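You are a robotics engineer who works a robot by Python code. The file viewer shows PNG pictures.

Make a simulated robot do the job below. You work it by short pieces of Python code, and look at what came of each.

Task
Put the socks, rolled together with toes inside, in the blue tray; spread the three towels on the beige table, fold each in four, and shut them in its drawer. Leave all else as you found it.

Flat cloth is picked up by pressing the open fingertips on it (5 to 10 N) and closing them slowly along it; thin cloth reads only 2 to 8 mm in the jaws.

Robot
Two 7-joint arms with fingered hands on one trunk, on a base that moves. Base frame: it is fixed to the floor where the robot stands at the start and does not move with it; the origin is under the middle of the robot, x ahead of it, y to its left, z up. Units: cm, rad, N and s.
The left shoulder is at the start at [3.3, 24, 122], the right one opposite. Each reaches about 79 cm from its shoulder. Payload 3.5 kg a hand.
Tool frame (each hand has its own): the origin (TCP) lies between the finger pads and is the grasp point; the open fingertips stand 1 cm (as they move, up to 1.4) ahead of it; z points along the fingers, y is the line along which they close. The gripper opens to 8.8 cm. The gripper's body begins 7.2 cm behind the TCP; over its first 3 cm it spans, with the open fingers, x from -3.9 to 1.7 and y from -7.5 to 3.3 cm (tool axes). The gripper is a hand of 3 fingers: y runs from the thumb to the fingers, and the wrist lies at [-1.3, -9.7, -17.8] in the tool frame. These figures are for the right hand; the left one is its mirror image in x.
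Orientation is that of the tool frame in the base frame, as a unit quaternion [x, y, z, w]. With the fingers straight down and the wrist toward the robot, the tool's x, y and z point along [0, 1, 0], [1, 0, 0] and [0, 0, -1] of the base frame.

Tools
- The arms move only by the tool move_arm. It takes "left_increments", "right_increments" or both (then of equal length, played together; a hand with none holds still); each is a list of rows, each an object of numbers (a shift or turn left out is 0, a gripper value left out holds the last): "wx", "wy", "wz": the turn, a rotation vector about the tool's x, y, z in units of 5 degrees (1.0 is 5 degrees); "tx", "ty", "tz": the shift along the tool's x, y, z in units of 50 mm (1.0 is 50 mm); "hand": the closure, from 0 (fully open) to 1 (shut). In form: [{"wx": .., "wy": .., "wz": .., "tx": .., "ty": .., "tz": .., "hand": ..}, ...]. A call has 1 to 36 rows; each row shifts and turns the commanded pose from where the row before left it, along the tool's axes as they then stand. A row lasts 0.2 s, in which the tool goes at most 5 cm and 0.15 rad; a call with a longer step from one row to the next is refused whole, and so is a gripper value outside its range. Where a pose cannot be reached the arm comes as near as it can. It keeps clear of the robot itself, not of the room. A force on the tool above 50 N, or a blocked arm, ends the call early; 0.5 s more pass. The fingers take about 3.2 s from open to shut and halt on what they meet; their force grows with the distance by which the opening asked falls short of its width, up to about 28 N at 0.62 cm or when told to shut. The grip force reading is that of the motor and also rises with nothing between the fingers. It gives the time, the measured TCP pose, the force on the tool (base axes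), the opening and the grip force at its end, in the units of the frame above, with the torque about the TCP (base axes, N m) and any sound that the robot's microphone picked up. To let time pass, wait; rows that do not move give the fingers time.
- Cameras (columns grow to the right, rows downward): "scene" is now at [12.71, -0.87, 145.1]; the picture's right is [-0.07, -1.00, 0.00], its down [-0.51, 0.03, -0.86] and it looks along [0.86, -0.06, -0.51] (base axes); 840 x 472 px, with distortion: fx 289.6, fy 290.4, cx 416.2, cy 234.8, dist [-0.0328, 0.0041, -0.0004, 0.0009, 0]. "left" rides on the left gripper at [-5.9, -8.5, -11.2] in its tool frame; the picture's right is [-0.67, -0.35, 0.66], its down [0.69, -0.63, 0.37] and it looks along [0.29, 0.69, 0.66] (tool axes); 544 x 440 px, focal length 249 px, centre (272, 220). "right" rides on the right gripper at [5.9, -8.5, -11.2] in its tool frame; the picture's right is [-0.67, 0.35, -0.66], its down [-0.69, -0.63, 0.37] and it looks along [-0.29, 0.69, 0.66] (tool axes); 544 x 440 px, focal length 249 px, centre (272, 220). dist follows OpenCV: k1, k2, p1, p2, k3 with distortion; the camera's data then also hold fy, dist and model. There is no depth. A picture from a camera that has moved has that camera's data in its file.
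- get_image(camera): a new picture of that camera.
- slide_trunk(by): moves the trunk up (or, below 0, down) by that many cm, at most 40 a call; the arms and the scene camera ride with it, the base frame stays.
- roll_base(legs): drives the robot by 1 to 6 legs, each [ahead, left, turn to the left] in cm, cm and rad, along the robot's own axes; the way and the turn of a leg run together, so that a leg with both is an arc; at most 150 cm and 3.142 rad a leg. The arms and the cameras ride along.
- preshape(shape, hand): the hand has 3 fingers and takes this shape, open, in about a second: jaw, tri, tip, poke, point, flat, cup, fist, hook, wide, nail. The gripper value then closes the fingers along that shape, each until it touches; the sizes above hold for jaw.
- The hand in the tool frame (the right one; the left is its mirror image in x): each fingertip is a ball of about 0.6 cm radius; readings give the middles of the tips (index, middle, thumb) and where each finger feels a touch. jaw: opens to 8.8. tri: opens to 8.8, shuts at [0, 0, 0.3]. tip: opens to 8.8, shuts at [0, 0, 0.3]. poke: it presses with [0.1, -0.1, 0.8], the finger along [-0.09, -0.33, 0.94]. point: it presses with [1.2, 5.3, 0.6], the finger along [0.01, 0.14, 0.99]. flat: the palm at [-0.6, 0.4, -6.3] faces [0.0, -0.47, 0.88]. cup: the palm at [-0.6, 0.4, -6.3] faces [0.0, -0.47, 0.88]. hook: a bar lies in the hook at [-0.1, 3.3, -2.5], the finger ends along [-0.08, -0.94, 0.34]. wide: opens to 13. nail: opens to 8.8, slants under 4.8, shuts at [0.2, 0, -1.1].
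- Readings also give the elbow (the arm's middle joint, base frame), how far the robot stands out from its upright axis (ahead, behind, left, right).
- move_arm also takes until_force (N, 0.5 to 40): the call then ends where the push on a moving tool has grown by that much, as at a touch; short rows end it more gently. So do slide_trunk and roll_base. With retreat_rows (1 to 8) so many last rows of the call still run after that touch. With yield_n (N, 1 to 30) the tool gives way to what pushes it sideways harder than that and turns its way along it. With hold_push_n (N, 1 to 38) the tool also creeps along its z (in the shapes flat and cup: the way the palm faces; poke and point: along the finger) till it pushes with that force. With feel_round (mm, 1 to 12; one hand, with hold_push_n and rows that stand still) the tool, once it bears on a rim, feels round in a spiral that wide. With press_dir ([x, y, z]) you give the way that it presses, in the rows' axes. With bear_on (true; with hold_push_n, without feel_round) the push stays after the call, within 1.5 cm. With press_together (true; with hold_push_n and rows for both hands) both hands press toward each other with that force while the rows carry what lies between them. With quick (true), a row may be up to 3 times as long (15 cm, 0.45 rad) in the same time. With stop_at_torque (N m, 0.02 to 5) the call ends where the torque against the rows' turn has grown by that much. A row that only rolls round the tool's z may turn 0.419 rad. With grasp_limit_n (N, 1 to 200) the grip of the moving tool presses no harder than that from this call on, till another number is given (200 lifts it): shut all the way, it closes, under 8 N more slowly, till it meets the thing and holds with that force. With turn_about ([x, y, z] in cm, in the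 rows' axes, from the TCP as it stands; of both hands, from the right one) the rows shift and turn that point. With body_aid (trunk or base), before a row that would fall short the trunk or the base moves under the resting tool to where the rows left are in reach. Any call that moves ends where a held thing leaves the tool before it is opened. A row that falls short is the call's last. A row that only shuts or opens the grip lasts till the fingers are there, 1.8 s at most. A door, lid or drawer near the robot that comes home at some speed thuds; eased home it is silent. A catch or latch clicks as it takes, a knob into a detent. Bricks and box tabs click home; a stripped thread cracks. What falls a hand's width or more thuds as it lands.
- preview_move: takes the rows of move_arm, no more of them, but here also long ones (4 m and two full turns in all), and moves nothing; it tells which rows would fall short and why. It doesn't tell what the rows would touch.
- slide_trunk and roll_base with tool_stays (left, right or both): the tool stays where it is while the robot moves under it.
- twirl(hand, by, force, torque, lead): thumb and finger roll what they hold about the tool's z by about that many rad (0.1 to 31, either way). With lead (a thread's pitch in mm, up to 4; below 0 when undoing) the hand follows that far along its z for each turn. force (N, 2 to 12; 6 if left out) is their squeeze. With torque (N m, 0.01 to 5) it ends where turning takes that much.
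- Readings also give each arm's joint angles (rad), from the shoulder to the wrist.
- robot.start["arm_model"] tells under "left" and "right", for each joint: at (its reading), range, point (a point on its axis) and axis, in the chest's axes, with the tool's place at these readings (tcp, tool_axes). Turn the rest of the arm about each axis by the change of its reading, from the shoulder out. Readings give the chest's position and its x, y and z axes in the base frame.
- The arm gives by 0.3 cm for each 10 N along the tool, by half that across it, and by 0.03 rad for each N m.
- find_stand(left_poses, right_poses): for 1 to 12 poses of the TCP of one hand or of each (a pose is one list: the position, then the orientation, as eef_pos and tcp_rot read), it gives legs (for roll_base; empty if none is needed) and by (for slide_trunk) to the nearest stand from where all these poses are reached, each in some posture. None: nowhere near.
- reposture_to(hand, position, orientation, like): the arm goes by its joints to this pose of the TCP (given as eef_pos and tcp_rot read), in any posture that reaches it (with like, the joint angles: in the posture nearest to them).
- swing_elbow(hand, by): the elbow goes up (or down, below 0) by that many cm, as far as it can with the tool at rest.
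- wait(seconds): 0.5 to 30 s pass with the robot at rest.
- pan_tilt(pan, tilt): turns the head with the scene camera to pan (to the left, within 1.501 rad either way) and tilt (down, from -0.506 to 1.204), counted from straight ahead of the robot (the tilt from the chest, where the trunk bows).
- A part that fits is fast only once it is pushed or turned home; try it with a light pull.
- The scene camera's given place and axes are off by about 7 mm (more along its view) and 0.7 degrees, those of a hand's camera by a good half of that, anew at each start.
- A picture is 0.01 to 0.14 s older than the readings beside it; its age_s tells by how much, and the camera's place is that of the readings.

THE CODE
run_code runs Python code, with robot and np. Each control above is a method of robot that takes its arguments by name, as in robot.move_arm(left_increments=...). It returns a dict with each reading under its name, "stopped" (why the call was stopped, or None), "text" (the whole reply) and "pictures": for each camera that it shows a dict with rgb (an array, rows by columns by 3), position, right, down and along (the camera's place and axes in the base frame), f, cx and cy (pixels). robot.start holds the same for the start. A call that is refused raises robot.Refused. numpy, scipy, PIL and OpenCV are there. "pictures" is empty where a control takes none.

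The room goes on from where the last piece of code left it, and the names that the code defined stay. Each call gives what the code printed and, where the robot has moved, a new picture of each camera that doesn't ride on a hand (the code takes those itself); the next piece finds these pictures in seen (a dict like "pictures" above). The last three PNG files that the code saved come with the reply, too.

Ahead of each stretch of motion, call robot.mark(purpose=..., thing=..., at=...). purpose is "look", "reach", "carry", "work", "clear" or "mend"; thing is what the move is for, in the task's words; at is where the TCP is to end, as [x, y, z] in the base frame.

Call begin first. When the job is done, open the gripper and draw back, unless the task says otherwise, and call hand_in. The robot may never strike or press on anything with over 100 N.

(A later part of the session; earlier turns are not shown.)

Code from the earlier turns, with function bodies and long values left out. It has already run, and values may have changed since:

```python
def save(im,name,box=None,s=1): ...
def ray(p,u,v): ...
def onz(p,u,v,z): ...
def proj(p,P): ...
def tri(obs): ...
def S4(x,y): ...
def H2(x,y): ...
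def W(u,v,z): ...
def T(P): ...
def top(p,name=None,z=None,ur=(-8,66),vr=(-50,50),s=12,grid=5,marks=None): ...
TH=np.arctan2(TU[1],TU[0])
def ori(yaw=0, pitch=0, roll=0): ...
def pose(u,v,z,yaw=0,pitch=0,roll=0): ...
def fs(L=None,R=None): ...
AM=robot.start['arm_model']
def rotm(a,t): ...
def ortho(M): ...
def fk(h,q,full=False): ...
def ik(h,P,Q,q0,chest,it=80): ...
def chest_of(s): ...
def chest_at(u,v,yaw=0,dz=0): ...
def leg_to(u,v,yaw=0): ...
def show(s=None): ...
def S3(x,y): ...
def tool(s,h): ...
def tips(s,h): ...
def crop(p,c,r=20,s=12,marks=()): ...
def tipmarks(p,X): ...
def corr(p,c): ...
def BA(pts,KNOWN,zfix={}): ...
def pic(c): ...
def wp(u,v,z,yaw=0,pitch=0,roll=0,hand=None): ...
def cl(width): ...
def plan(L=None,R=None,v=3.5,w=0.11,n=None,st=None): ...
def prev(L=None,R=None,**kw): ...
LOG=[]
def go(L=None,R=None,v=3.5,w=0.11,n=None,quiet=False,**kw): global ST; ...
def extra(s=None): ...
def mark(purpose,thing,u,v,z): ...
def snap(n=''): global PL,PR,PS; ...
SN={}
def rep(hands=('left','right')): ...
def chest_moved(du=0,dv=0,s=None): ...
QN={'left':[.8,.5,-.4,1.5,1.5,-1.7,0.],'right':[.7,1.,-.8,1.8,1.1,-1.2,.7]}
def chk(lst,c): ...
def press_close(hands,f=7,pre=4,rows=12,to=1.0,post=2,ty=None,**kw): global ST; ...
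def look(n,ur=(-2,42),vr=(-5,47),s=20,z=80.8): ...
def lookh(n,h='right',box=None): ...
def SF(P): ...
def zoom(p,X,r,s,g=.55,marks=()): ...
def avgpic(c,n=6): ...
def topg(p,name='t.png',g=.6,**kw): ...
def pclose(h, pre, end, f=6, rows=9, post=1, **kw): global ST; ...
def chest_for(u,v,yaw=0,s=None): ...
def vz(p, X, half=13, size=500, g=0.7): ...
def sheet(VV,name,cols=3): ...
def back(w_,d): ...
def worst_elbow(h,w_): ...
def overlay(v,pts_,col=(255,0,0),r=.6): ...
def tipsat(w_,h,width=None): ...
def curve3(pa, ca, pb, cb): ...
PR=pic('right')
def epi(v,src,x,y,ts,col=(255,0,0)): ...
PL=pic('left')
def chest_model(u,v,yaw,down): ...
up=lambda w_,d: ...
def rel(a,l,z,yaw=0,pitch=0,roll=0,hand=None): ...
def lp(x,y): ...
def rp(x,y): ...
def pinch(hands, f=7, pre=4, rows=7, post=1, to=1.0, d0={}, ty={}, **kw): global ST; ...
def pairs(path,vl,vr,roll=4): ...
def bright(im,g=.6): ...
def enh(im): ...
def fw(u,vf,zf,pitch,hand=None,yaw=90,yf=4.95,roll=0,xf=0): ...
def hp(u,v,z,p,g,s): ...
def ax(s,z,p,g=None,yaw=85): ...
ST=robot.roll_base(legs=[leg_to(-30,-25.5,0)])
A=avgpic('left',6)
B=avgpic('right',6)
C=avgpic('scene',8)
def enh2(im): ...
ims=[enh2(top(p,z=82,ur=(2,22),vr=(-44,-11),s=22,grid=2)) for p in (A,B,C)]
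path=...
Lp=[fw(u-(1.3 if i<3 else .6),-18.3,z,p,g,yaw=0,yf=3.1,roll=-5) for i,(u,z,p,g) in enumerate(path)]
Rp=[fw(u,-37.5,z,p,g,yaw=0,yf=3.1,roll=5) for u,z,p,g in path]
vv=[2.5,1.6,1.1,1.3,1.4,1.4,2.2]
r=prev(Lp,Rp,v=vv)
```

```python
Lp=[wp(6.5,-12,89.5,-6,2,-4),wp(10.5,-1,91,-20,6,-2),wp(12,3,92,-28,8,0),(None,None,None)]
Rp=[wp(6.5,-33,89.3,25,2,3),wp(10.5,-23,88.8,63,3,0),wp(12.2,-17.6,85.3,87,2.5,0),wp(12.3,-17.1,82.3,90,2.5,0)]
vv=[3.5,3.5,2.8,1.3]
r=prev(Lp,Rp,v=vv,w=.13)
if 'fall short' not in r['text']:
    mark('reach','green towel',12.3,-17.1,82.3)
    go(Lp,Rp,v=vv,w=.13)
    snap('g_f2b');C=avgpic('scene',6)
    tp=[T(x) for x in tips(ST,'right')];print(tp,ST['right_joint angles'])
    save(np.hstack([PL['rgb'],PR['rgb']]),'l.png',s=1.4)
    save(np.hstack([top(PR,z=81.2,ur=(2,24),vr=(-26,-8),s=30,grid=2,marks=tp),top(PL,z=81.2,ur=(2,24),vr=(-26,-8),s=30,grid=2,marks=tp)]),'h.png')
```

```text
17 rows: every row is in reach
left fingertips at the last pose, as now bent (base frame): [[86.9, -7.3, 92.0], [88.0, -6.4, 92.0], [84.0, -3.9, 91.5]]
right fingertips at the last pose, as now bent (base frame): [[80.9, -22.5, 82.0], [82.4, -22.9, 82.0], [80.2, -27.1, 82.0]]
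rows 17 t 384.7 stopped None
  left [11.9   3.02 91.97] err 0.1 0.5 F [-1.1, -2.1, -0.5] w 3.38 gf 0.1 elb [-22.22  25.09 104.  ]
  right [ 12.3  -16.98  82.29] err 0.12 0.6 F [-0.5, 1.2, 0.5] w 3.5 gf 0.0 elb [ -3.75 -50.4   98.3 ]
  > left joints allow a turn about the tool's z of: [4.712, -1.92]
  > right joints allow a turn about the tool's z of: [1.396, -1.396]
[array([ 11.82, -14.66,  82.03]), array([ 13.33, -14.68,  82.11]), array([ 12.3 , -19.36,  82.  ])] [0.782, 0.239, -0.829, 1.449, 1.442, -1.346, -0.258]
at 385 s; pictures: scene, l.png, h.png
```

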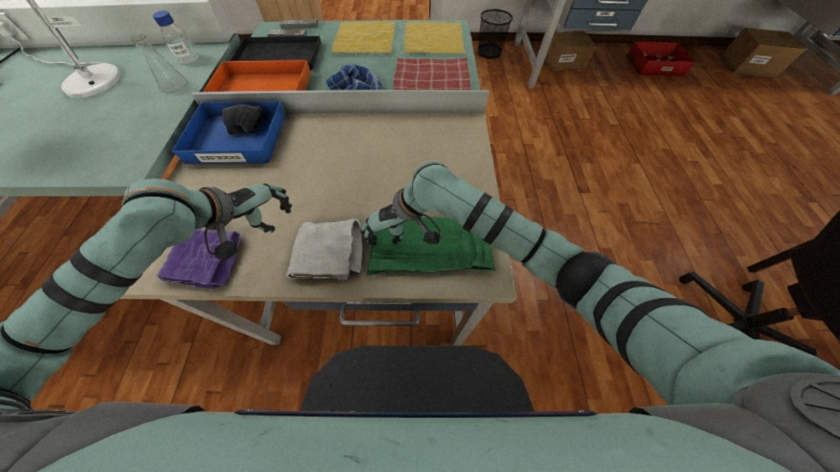

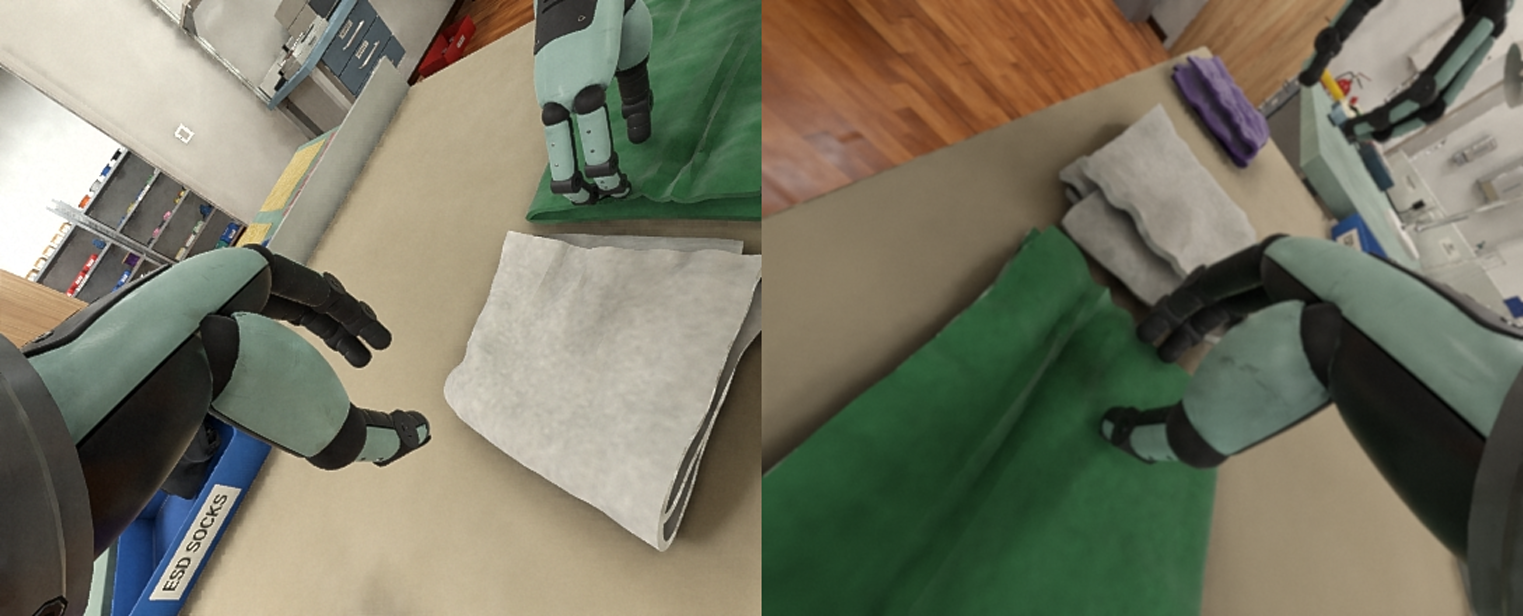

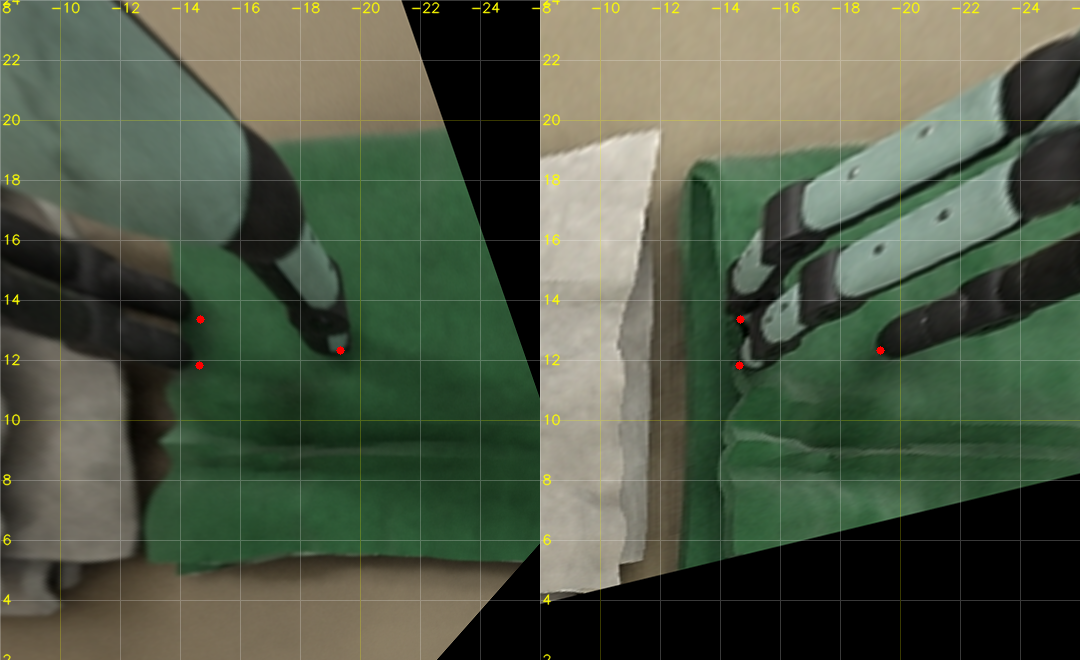

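```python
mark('reach','green towel',12.3,-17.1,81.4)
pinch(['right'],f=8,pre=5,rows=8,d0={'right':(0,-.15)})
snap('g_f2c');C=avgpic('scene',6)
X=W(12,-17,81.5)
sheet([vz(PR,X,half=9,size=500,g=.6),vz(PL,X,half=9,size=500,g=.6),vz(C,X,half=9,size=500,g=.6)],'h.png')
top(C,'t.png',z=81,ur=(0,24),vr=(-46,-8),s=26,grid=2)
```

```text
t 388.7 stopped None
  right [ 12.32 -17.08  81.38] F [0.0, 1.6, 8.0] w 0.65 gf 28.2 tips [[0.63, 0.67, 0.3], [-0.84, 0.9, 0.18], [-0.11, -0.63, 0.08]]
  > right joints allow a turn about the tool's z of: [1.396, -1.396]
at 389 s; pictures: scene, h.png, t.png
```

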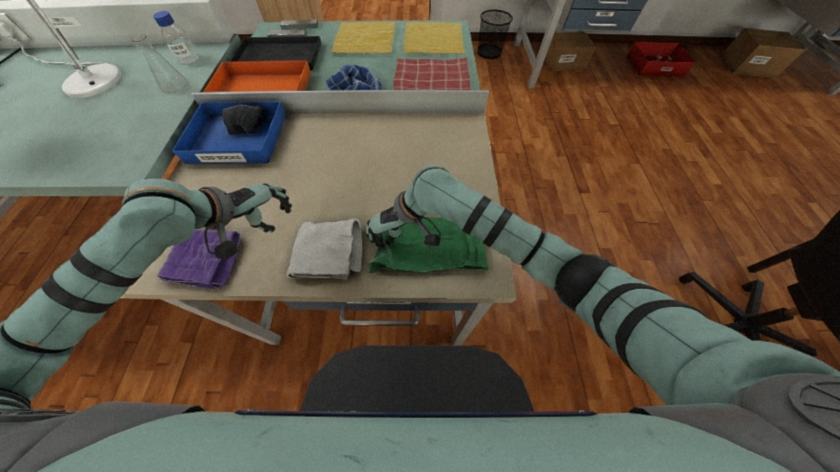

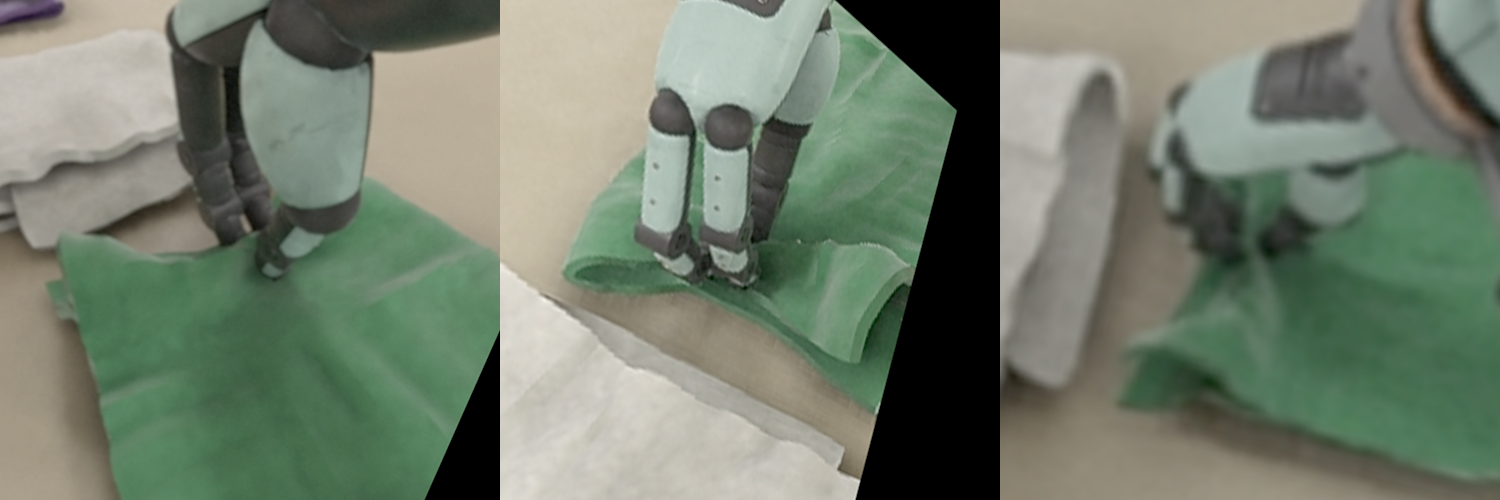

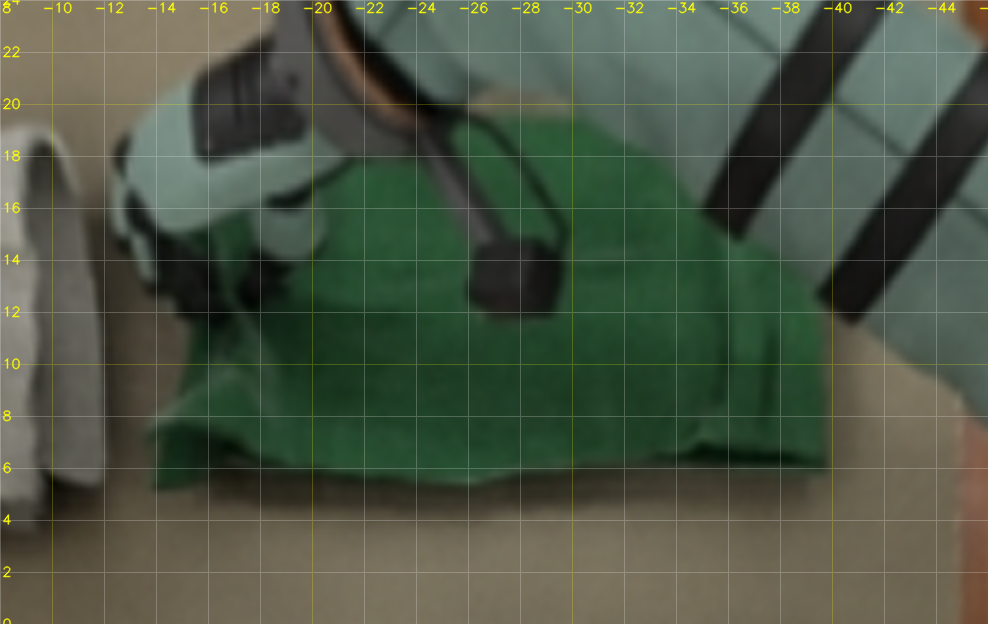

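```python
P0=np.array([12.8,-39.7]);e_=np.array([-.022,1.0])
Rp=[ax(22.0,84.2,5,yaw=90),ax(19.7,87.3,10,yaw=90)]
r=prev(R=Rp,v=[1.4,2])
if 'fall short' not in r['text']:
    mark('work','fold the green towel in four',*T(Rp[-1][0]))
    go(R=Rp,v=[1.4,2])
    snap('g_f2d');C=avgpic('scene',6)
    X=W(12,-19,84)
    sheet([vz(PR,X,half=10,size=500,g=.6),vz(PL,X,half=10,size=500,g=.6),vz(C,X,half=12,size=500,g=.6)],'h.png')
```

```text
4 rows: every row is in reach
right fingertips at the last pose, as now bent (base frame): [[79.7, -26.9, 86.8], [81.2, -27.2, 86.9], [80.0, -28.4, 86.8]]
rows 4 t 390.0 stopped None
  right [ 12.37 -20.06  87.03] err 0.28 0.3 F [-2.5, -0.5, -2.1] w 0.53 gf 27.5 elb [ -4.41 -54.83  98.5 ]
  > right joints allow a turn about the tool's z of: [1.571, -3.84]
at 390 s; pictures: scene, h.png
```

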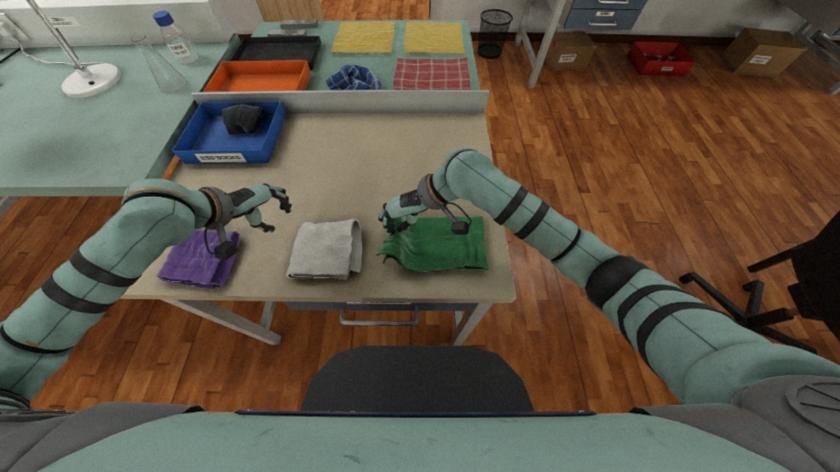

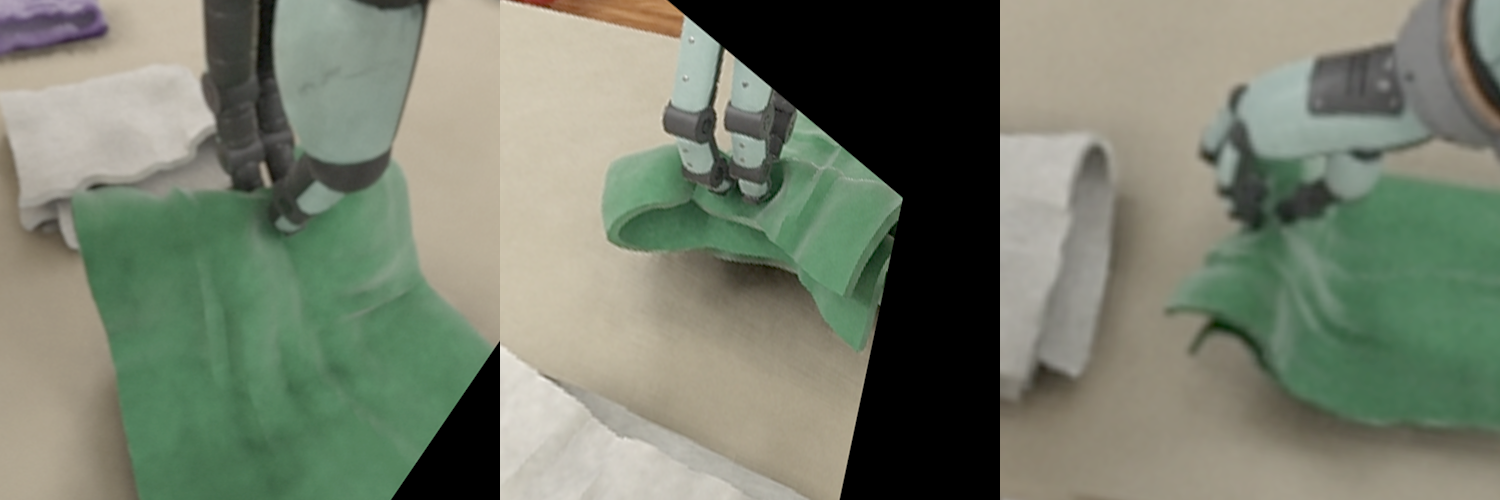

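```python
Rp=[ax(15.0,89.2,19,yaw=90),ax(10.0,88.0,26,yaw=90),ax(6.9,85.5,29,yaw=90),ax(5.5,84.0,30,yaw=90)]
vv=[2.2,2.2,1.8,1.3]
r=prev(R=Rp,v=vv)
if 'fall short' not in r['text']:
    mark('work','fold the green towel in four',*T(Rp[-1][0]))
    go(R=Rp,v=vv)
    snap('g_f2e');C=avgpic('scene',8)
    X=W(12,-32,83)
    sheet([vz(PR,X,half=10,size=500,g=.6),vz(PL,X,half=10,size=500,g=.6),vz(C,X,half=12,size=500,g=.6)],'h.png')
    save(bright(top(C,z=81,ur=(2,24),vr=(-46,-16),s=28,grid=2)),'t.png')
```

```text
9 rows: every row is in reach
right fingertips at the last pose, as now bent (base frame): [[76.4, -40.6, 84.1], [77.8, -40.9, 84.1], [76.6, -42.0, 83.5]]
rows 9 t 392.5 stopped None
  right [ 12.62 -34.26  83.92] err 0.12 0.1 F [-3.5, -0.7, 0.3] w 0.49 gf 28.4 elb [-12.98 -62.23  95.8 ]
  > right joints allow a turn about the tool's z of: [2.269, -3.316]
at 393 s; pictures: scene, h.png, t.png
```

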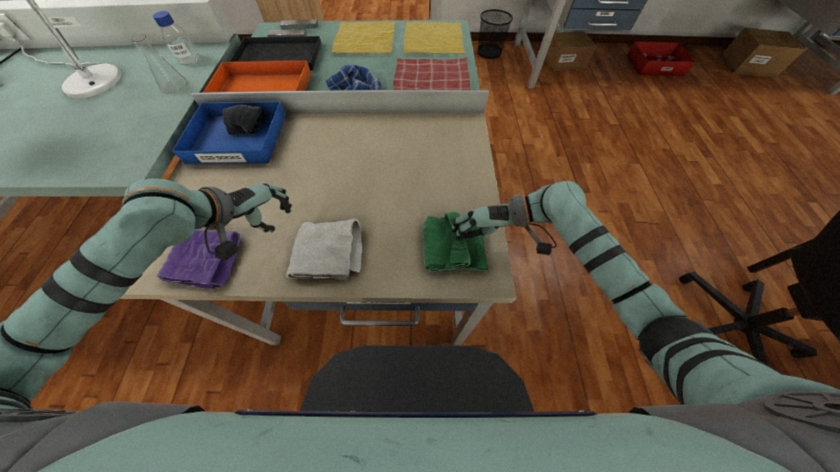

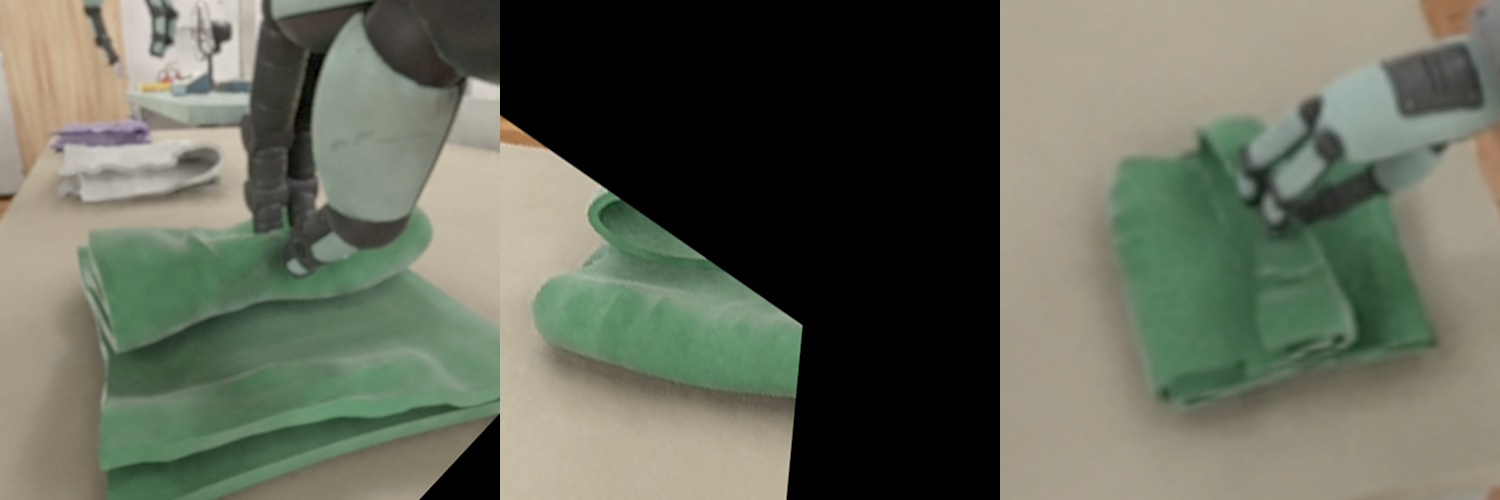

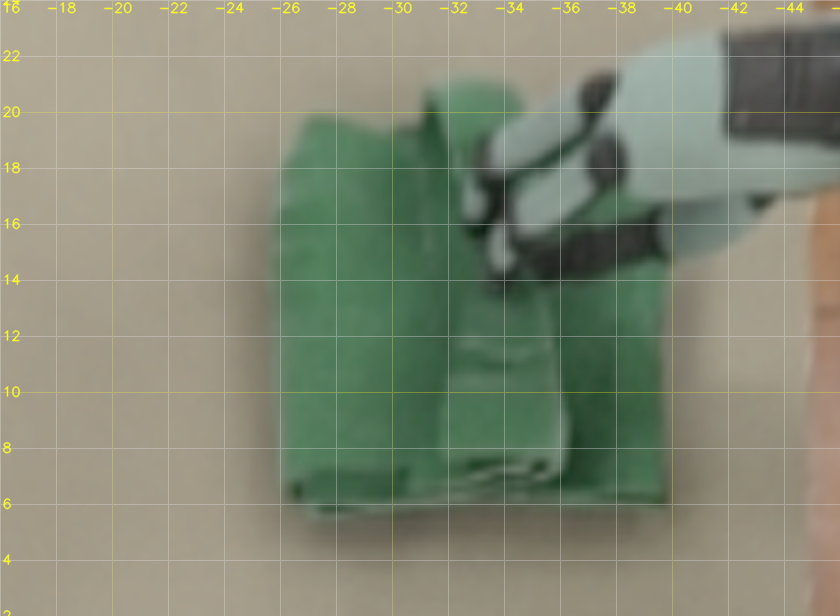

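```python
Rp=[ax(4.6,83.8,30,yaw=90),ax(4.0,84.0,29,cl(2.6),yaw=90),ax(2.2,86,20,cl(4.2),yaw=90),ax(2.9,88.5,10,cl(5.5),yaw=88)]
vv=[1,1,1.8,2.5]
r=prev(R=Rp,v=vv)
if 'fall short' not in r['text']:
    mark('clear','green towel',*T(Rp[-1][0]))
    go(R=Rp,v=vv)
    snap('g_f2f');C=avgpic('scene',8);B=avgpic('right',4)
    X=W(12.5,-33,82.5)
    V1=vz(B,X,half=10,size=700,g=.6);V2=vz(C,X,half=12,size=700,g=.6)
    sheet([V1,V2],'h.png',cols=2)
    save(bright(top(C,z=82,ur=(2,24),vr=(-46,-16),s=28,grid=2)),'t.png')
```

```text
11 rows: every row is in reach
right fingertips at the last pose, as now bent (base frame): [[75.9, -43.1, 88.3], [77.3, -43.3, 88.3], [76.0, -44.6, 88.3]]
rows 11 t 395.5 stopped None
  right [ 12.76 -36.77  88.53] err 0.05 0.3 F [-1.7, 0.5, -1.2] w 5.59 gf 0.0 elb [ -9.67 -66.41 101.  ]
  > right joints allow a turn about the tool's z of: [2.443, -3.84]
at 396 s; pictures: scene, h.png, t.png
```

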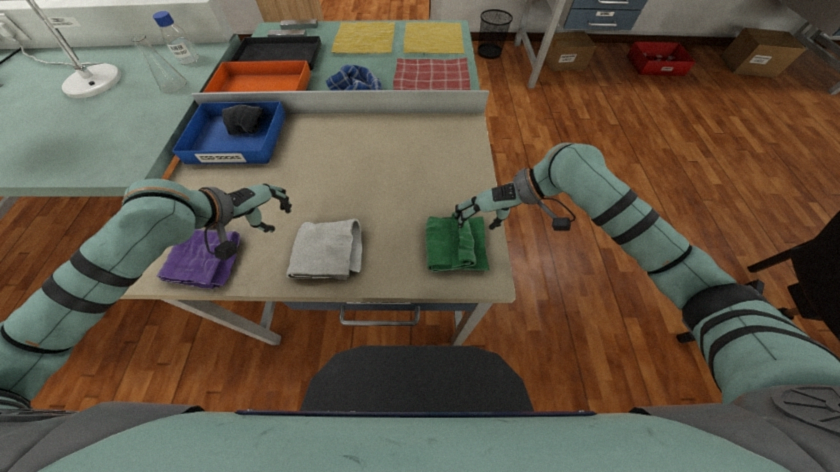

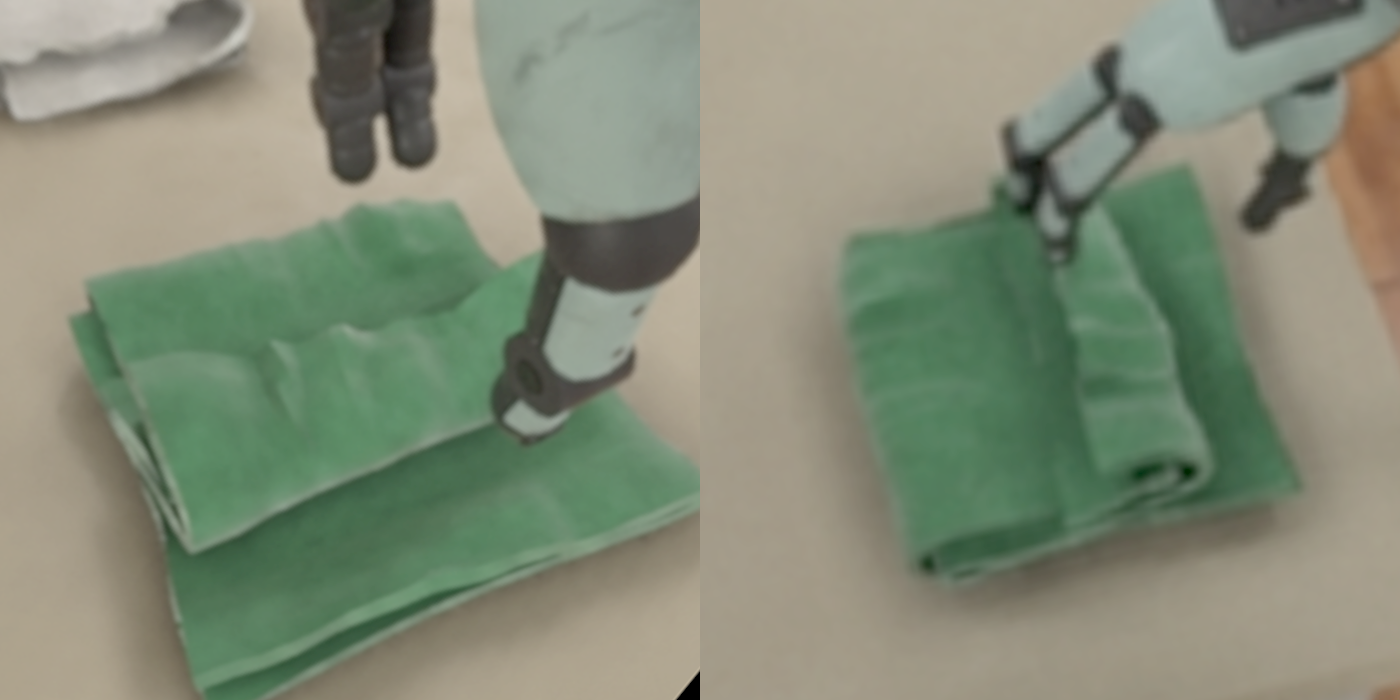

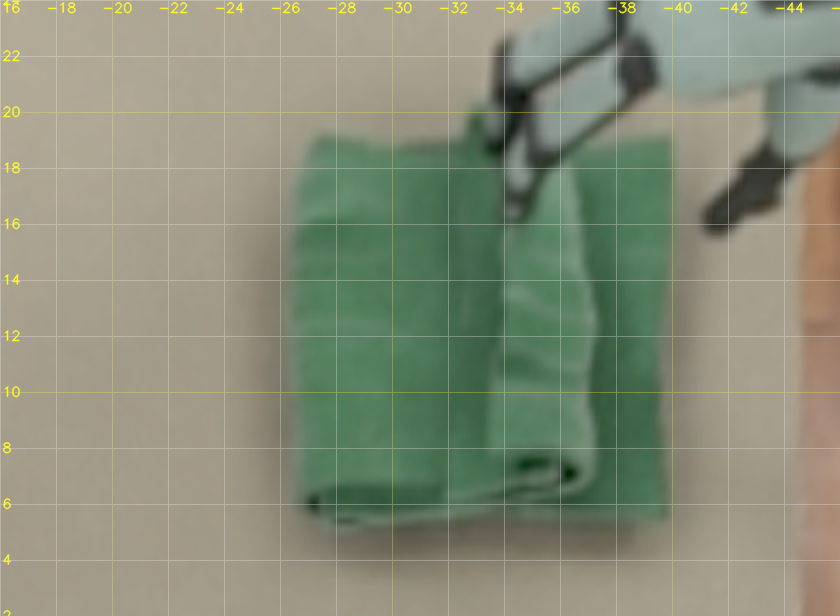

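```python
for n_,a,b in [('outer lip corner',(128,362),(397,470)),('crease',(190,550),(508,478)),('fold near',(88,282),(215,565)),('ridge',(272,342),(383,378)),('ridge2',(340,326),(372,322)),('fold far',(455,202),(148,237)),('bottom NR',(203,690),(598,487))]:
    P,e=tri([(V1,*a),(V2,*b)]);print(n_,T(P),e)
A=avgpic('left',4)
sheet([vz(A,X,half=9,size=700,g=.6),vz(C,X,half=9,size=700,g=.5)],'h.png',cols=2)
```

```text
outer lip corner [  6.61 -33.05  84.6 ] [array([ 1.5, -1.5]), array([0.9, 1.4])]
crease [  6.65 -36.97  81.91] [array([ 1.5, -1.8]), array([1. , 1.2])]
fold near [  6.11 -26.75  82.26] [array([-3.3,  3. ]), array([-2.1, -3.7])]
ridge [ 10.13 -33.54  84.29] [array([ 1.3, -1.2]), array([0.6, 1.2])]
ridge2 [ 12.06 -33.73  84.4 ] [array([ 5.4, -4.9]), array([1.9, 5.3])]
fold far [ 19.18 -27.28  82.02] [array([-1.8,  1.3]), array([-0.3, -2.2])]
bottom NR [  5.96 -39.93  81.18] [array([-0.4,  0.6]), array([-0.3, -0.3])]
at 396 s; pictures: h.png
```

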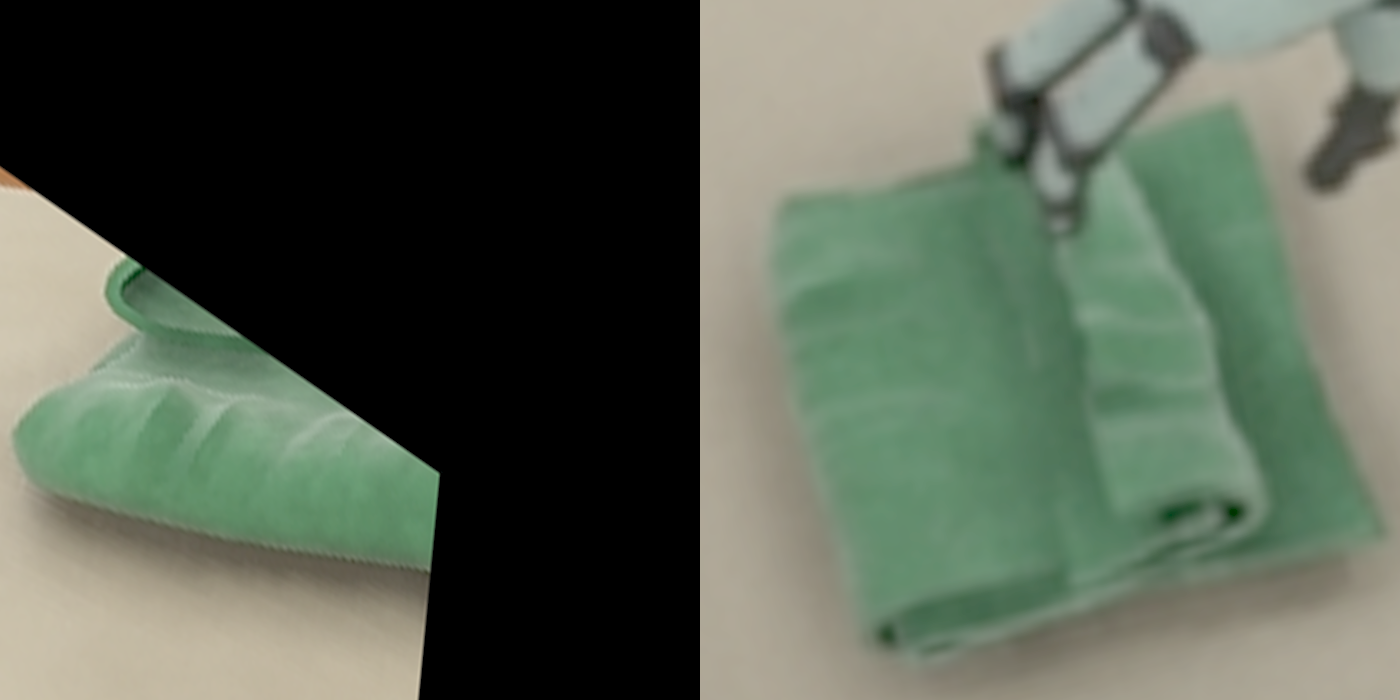

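```python
yf=3.75
Rp=[fw(11.8,-30.3,86.6,-6,cl(6.3),yf=yf),fw(11.5,-30.2,83.5,-14,yf=yf),fw(11.5,-31.6,82.85,-14,yf=yf),fw(11.5,-34.2,82.85,-14,yf=yf),fw(11.5,-37.2,82.95,-14,yf=yf),fw(11.5,-40,83.1,-13,yf=yf),fw(11.4,-41.8,84,-10,yf=yf),fw(10.5,-41.5,88,0,yaw=82,yf=yf)]
vv=[2.5,1.6,1.1,1.2,1.3,1.4,1.5,2.2]
r=prev(R=Rp,v=vv)
if 'fall short' not in r['text']:
    mark('mend','green towel',*T(Rp[-1][0]))
    go(R=Rp,v=vv)
    snap('g_f2g');C=avgpic('scene',8);B=avgpic('right',4)
    V1=vz(B,X,half=10,size=700,g=.6);V2=vz(C,X,half=12,size=700,g=.6)
    sheet([V1,V2],'h.png',cols=2)
    save(bright(top(C,z=82,ur=(2,24),vr=(-46,-16),s=28,grid=2)),'t.png')
```

```text
16 rows: every row is in reach
right fingertips at the last pose, as now bent (base frame): [[72.0, -48.2, 87.9], [73.4, -48.7, 87.8], [69.9, -54.6, 87.9]]
rows 16 t 399.8 stopped None
  right [  9.98 -45.18  88.13] err 0.12 0.3 F [0.7, -0.5, -1.2] w 6.35 gf 0.0 elb [-13.35 -71.96 104.8 ]
  > right joints allow a turn about the tool's z of: [2.618, -3.84]
at 400 s; pictures: scene, h.png, t.png
```

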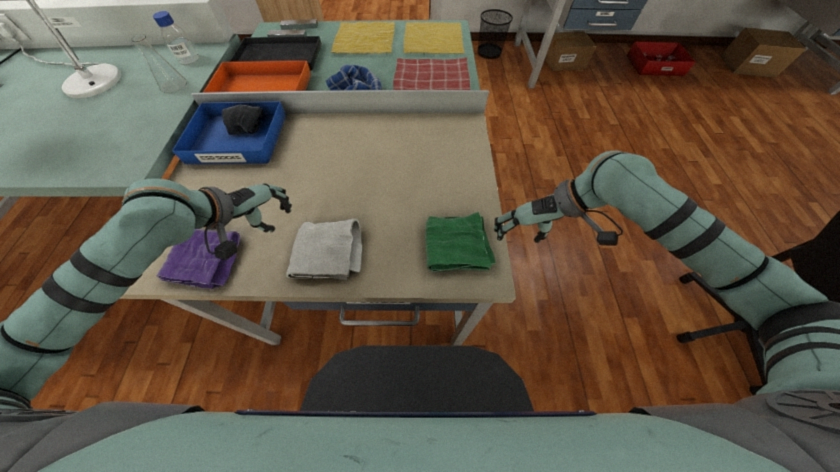

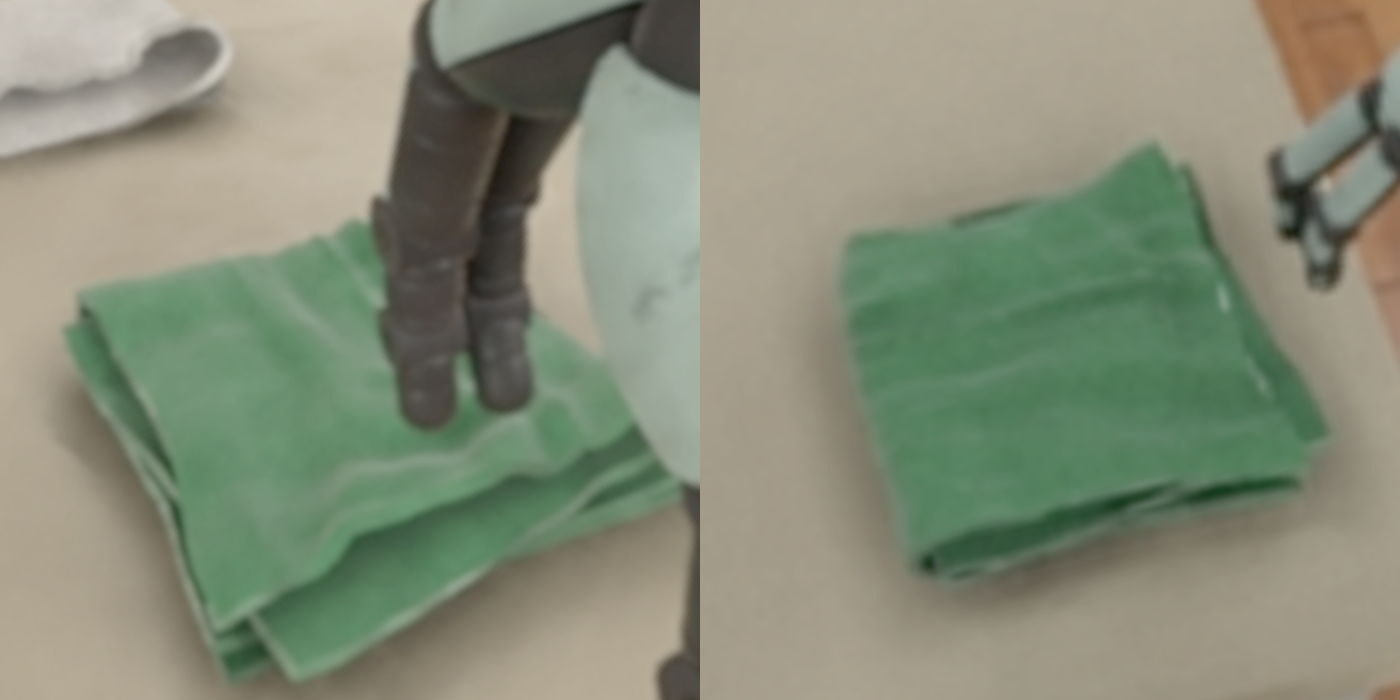

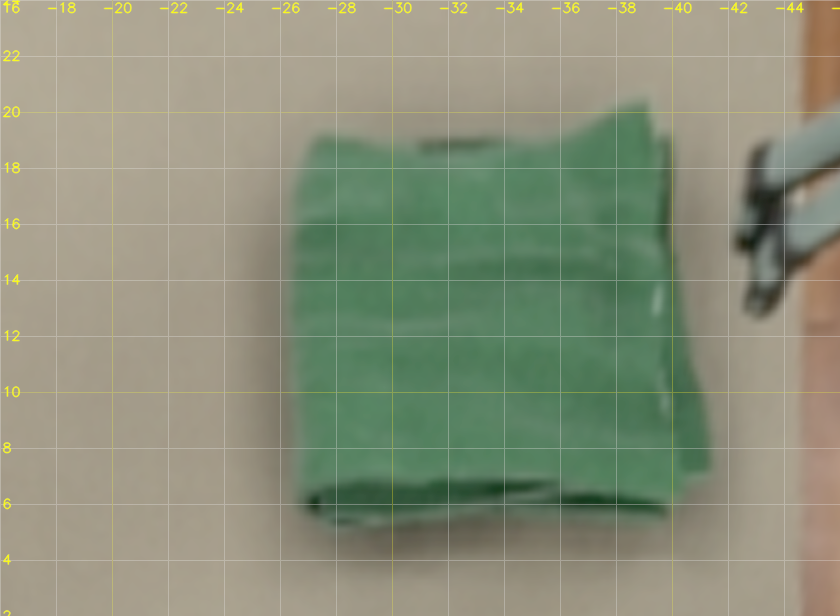

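```python
PSg,PLg,PRg,STg=SN['g_f1c']
X=W(-2,-15,71)
V1=vz(PLg,X,half=16,size=700,g=.8);V2=vz(C,X,half=16,size=700,g=.8)
sheet([V1,V2],'h.png',cols=2)
Q0={'left':ST['left_joint angles'],'right':ST['right_joint angles']}
poses=[('right',(-2.5,-21,70.4,0,62,22)),('right',(-27.5,-21,70.4,0,62,22)),
 ('right',(12.5,-28,81.5,80,-10,0)),('left',(10.6,2,81.5,-85,12,0)),('left',(9.5,29.5,81.5,-90,12,0)),
 ('right',(-11,-31,69.5,90,12,0)),('right',(-11,-20,84,90,10,0)),('left',(-11,0,69.5,-90,12,0)),('left',(-11,-12,84,-90,10,0)),('left',(-11,-24,84,-90,10,0)),('left',(-11,-12,69.5,-90,12,0))]
def wd(h,a,c):
    cp_,cR_=c;S=cp_+cR_@np.array(AM[h]['point'][1]);Wr=W(*a[:3])+ori(*a[3:])@np.array([-1.3 if h=='right' else 1.3,-9.7,-17.8]);return np.linalg.norm(Wr-S),T(S)
for ub,vb,dn in [(-50,2,12),(-50,2,18),(-50,2,23)]:
    c=chest_model(ub,vb,0,dn);print('stand',ub,vb,dn,wd('left',poses[0][1],c)[1])
    for h,a in poses:
        q,e,er,p_=ik(h,W(*a[:3]),ori(*a[3:]),QN[h],c)
        print('  ',h,a,'d',round(wd(h,a,c)[0],1),q,'ERR' if e>.3 or er>.02 else 'ok',round(e,1),'elb',T(p_[3]))
```

```text
stand -50 2 12 [-42.53  26.22 109.1 ]
   right (-2.5, -21, 70.4, 0, 62, 22) d 45.7 [-0.06  0.31 -0.13  1.55 -0.28  0.62  0.41] ok 0.0 elb [-47.51 -30.8   80.71]
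   right (-27.5, -21, 70.4, 0, 62, 22) d 40.6 [-0.73  0.18 -0.06  1.79 -0.63  1.13  0.29] ok 0.0 elb [-66.19 -25.33  89.68]
   right (12.5, -28, 81.5, 80, -10, 0) d 57.2 [ 1.23  0.86 -0.81  0.86  2.18 -1.66 -0.76] ok 0.0 elb [-15.94 -37.05 102.52]
   left (10.6, 2, 81.5, -85, 12, 0) d 55.7 [ 1.11  0.24 -0.32  1.    1.71 -1.58 -0.57] ok 0.0 elb [-15.51  26.44  93.35]
   left (9.5, 29.5, 81.5, -90, 12, 0) d 57.1 [ 1.01  0.68 -0.17  0.85  2.23 -2.05 -0.82] ok 0.0 elb [-17.82  39.81  96.06]
   right (-11, -31, 69.5, 90, 12, 0) d 46.5 [ 0.38  1.23 -0.63  1.54  2.53 -1.26 -1.39] ok 0.0 elb [-34.81 -48.97  98.04]
   right (-11, -20, 84, 90, 10, 0) d 35.7 [ 0.6   1.41 -0.63  2.07  2.35 -1.08 -0.82] ok 0.0 elb [-32.03 -50.06 104.75]
   left (-11, 0, 69.5, -90, 12, 0) d 42.8 [ 0.45  0.26 -0.55  1.74  1.42 -1.46 -0.47] ok 0.0 elb [-31.85  31.12  81.07]
   left (-11, -12, 84, -90, 10, 0) d 42.6 [ 0.87  0.08 -0.68  1.77  1.39 -1.65  0.13] ok 0.0 elb [-21.82  23.01  86.47]
   left (-11, -24, 84, -90, 10, 0) d 50.7 [ 1.06 -0.21 -0.73  1.34  1.21 -1.44  0.04] ok 0.0 elb [-21.17  13.33  90.63]
   left (-11, -12, 69.5, -90, 12, 0) d 47.9 [ 0.61  0.01 -0.68  1.48  1.2  -1.31 -0.41] ok 0.0 elb [-28.66  22.62  82.15]
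stand -50 2 18 [-40.41  26.22 102.69]
   right (-2.5, -21, 70.4, 0, 62, 22) d 39.1 [-0.12  0.35 -0.09  1.87 -0.27  0.4   0.56] ok 0.0 elb [-49.03 -32.14  75.63]
   right (-27.5, -21, 70.4, 0, 62, 22) d 34.6 [-0.86  0.18 -0.03  2.05 -0.64  1.07  0.38] ok 0.0 elb [-67.6  -24.55  88.03]
   right (12.5, -28, 81.5, 80, -10, 0) d 54.5 [ 1.3   1.03 -0.78  1.12  2.27 -1.74 -0.56] ok 0.0 elb [-15.45 -40.39  98.72]
   left (10.6, 2, 81.5, -85, 12, 0) d 52.6 [ 1.17  0.32 -0.31  1.26  1.77 -1.71 -0.3 ] ok 0.0 elb [-13.1   28.2   87.35]
   left (9.5, 29.5, 81.5, -90, 12, 0) d 54.1 [ 1.02  0.81 -0.16  1.13  2.38 -2.11 -0.57] ok 0.0 elb [-17.25  42.9   90.47]
   right (-11, -31, 69.5, 90, 12, 0) d 41.9 [ 0.31  1.44 -0.5   1.77  2.62 -1.2  -1.34] ok 0.0 elb [-34.74 -51.08  97.22]
   right (-11, -20, 84, 90, 10, 0) d 32.6 [ 0.61  1.6  -0.45  2.2   2.51 -1.08 -0.76] ok 0.0 elb [-31.58 -50.93 103.46]
   left (-11, 0, 69.5, -90, 12, 0) d 37.8 [ 0.54  0.32 -0.54  1.97  1.46 -1.59 -0.2 ] ok 0.0 elb [-28.72  32.48  75.26]
   left (-11, -12, 84, -90, 10, 0) d 40.1 [ 1.05  0.11 -0.66  1.91  1.5  -1.78  0.38] ok 0.0 elb [-16.88  22.52  82.65]
   left (-11, -24, 84, -90, 10, 0) d 48.6 [ 1.22 -0.19 -0.7   1.48  1.28 -1.6   0.27] ok 0.0 elb [-17.42  12.76  86.26]
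   left (-11, -12, 69.5, -90, 12, 0) d 43.4 [ 0.7   0.06 -0.7   1.72  1.22 -1.48 -0.13] ok 0.0 elb [-25.54  23.49  76.06]
stand -50 2 23 [-38.66  26.22  97.35]
   right (-2.5, -21, 70.4, 0, 62, 22) d 33.7 [-0.15  0.4  -0.05  2.1  -0.26  0.23  0.69] ok 0.0 elb [-49.42 -33.59  71.67]
   right (-27.5, -21, 70.4, 0, 62, 22) d 29.9 [-0.96  0.19 -0.01  2.24 -0.62  1.04  0.42] ok 0.0 elb [-68.12 -24.1   87.31]
   right (12.5, -28, 81.5, 80, -10, 0) d 52.9 [ 1.38  1.14 -0.75  1.25  2.36 -1.83 -0.43] ok 0.0 elb [-14.67 -42.04  95.73]
   left (10.6, 2, 81.5, -85, 12, 0) d 50.6 [ 1.26  0.37 -0.29  1.4   1.84 -1.81 -0.11] ok 0.0 elb [-10.54  29.01  83.32]
   left (9.5, 29.5, 81.5, -90, 12, 0) d 52.1 [ 1.08  0.91 -0.14  1.28  2.5  -2.14 -0.4 ] ok 0.0 elb [-16.07  44.81  86.82]
   right (-11, -31, 69.5, 90, 12, 0) d 38.6 [ 0.17  1.64 -0.32  1.91  2.76 -1.14 -1.38] ok 0.0 elb [-34.22 -51.77  97.85]
   right (-11, -20, 84, 90, 10, 0) d 30.9 [ 0.56  1.81 -0.25  2.26  2.73 -1.05 -0.82] ok 0.0 elb [-31.73 -50.63 104.07]
   left (-11, 0, 69.5, -90, 12, 0) d 34.1 [ 0.66  0.37 -0.53  2.14  1.52 -1.7   0.03] ok 0.0 elb [-24.88  33.23  70.95]
   left (-11, -12, 84, -90, 10, 0) d 38.7 [ 1.24  0.14 -0.64  1.98  1.61 -1.87  0.59] ok 0.0 elb [-12.4   21.8   80.59]
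   left (-11, -24, 84, -90, 10, 0) d 47.5 [ 1.38 -0.18 -0.67  1.56  1.37 -1.73  0.44] ok 0.0 elb [-14.26  11.8   83.44]
   left (-11, -12, 69.5, -90, 12, 0) d 40.3 [ 0.82  0.09 -0.71  1.88  1.27 -1.62  0.1 ] ok 0.0 elb [-21.99  23.53  71.63]
at 400 s; pictures: h.png
```

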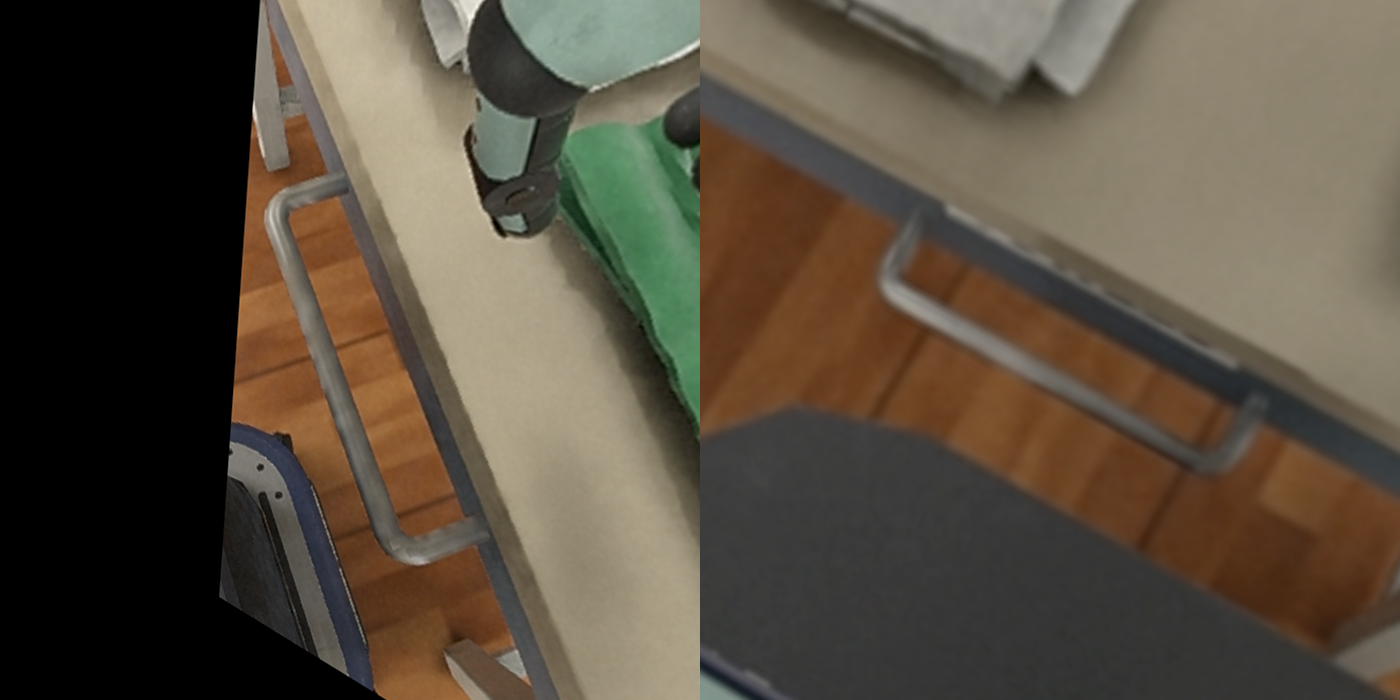

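```python
for a,b in [((277,210),(190,283)),((403,550),(510,460)),((345,182),(218,210)),((485,530),(560,398))]:
    P,e=tri([(V1,*a),(V2,*b)]);print(T(P),e)
print(leg_to(-51,3,0))
mark('reach','drawer',-11.5,-17.7,88)
ST=robot.roll_base(legs=[leg_to(-51,3,0)]);LOG.append(ST)
print(ST['stopped'],T([*ST['robot x, y, heading'][:2],0]),np.degrees(ST['robot x, y, heading'][2]-TH));rep()
print(ST['trunk travel left (down, up)'],ST['chest position'])
snap('d0');save(np.hstack([PL['rgb'],PR['rgb']]),'l.png',s=1.4)
```

```text
[-2.87 -6.97 70.83] [array([ 0.4, -0.6]), array([-0. ,  0.8])]
[ -2.9  -23.91  71.08] [array([-1.5, -2.3]), array([2.4, 0.7])]
[ 1.11 -5.95 69.69] [array([ 1.8, -1.6]), array([-0.5,  2.6])]
[  0.55 -24.41  71.69] [array([0.1, 0.1]), array([-0.1, -0. ])]
[-21.26159984910187, 27.57165171428953, -0.003453883761462828]
None [-50.86   3.51   0.  ] -0.8907268482879754
t 402.2 stopped None
  left [-9.06 29.78 91.99] F [0.5, -1.6, 0.2] w 3.38 gf 0.0 tips [[-0.48, 2.21, 0.22], [0.94, 2.24, 0.31], [-0.04, -2.44, 0.34]]
  right [-11.76 -18.32  88.08] F [-2.4, 2.8, 0.2] w 6.35 gf 0.0 tips [[0.51, 3.67, 0.33], [-1.03, 3.74, 0.4], [-0.03, -3.62, 0.26]]
[-27.6, 17.8] [24.85, 10.97, 120.07]
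at 402 s; pictures: scene, l.png
```

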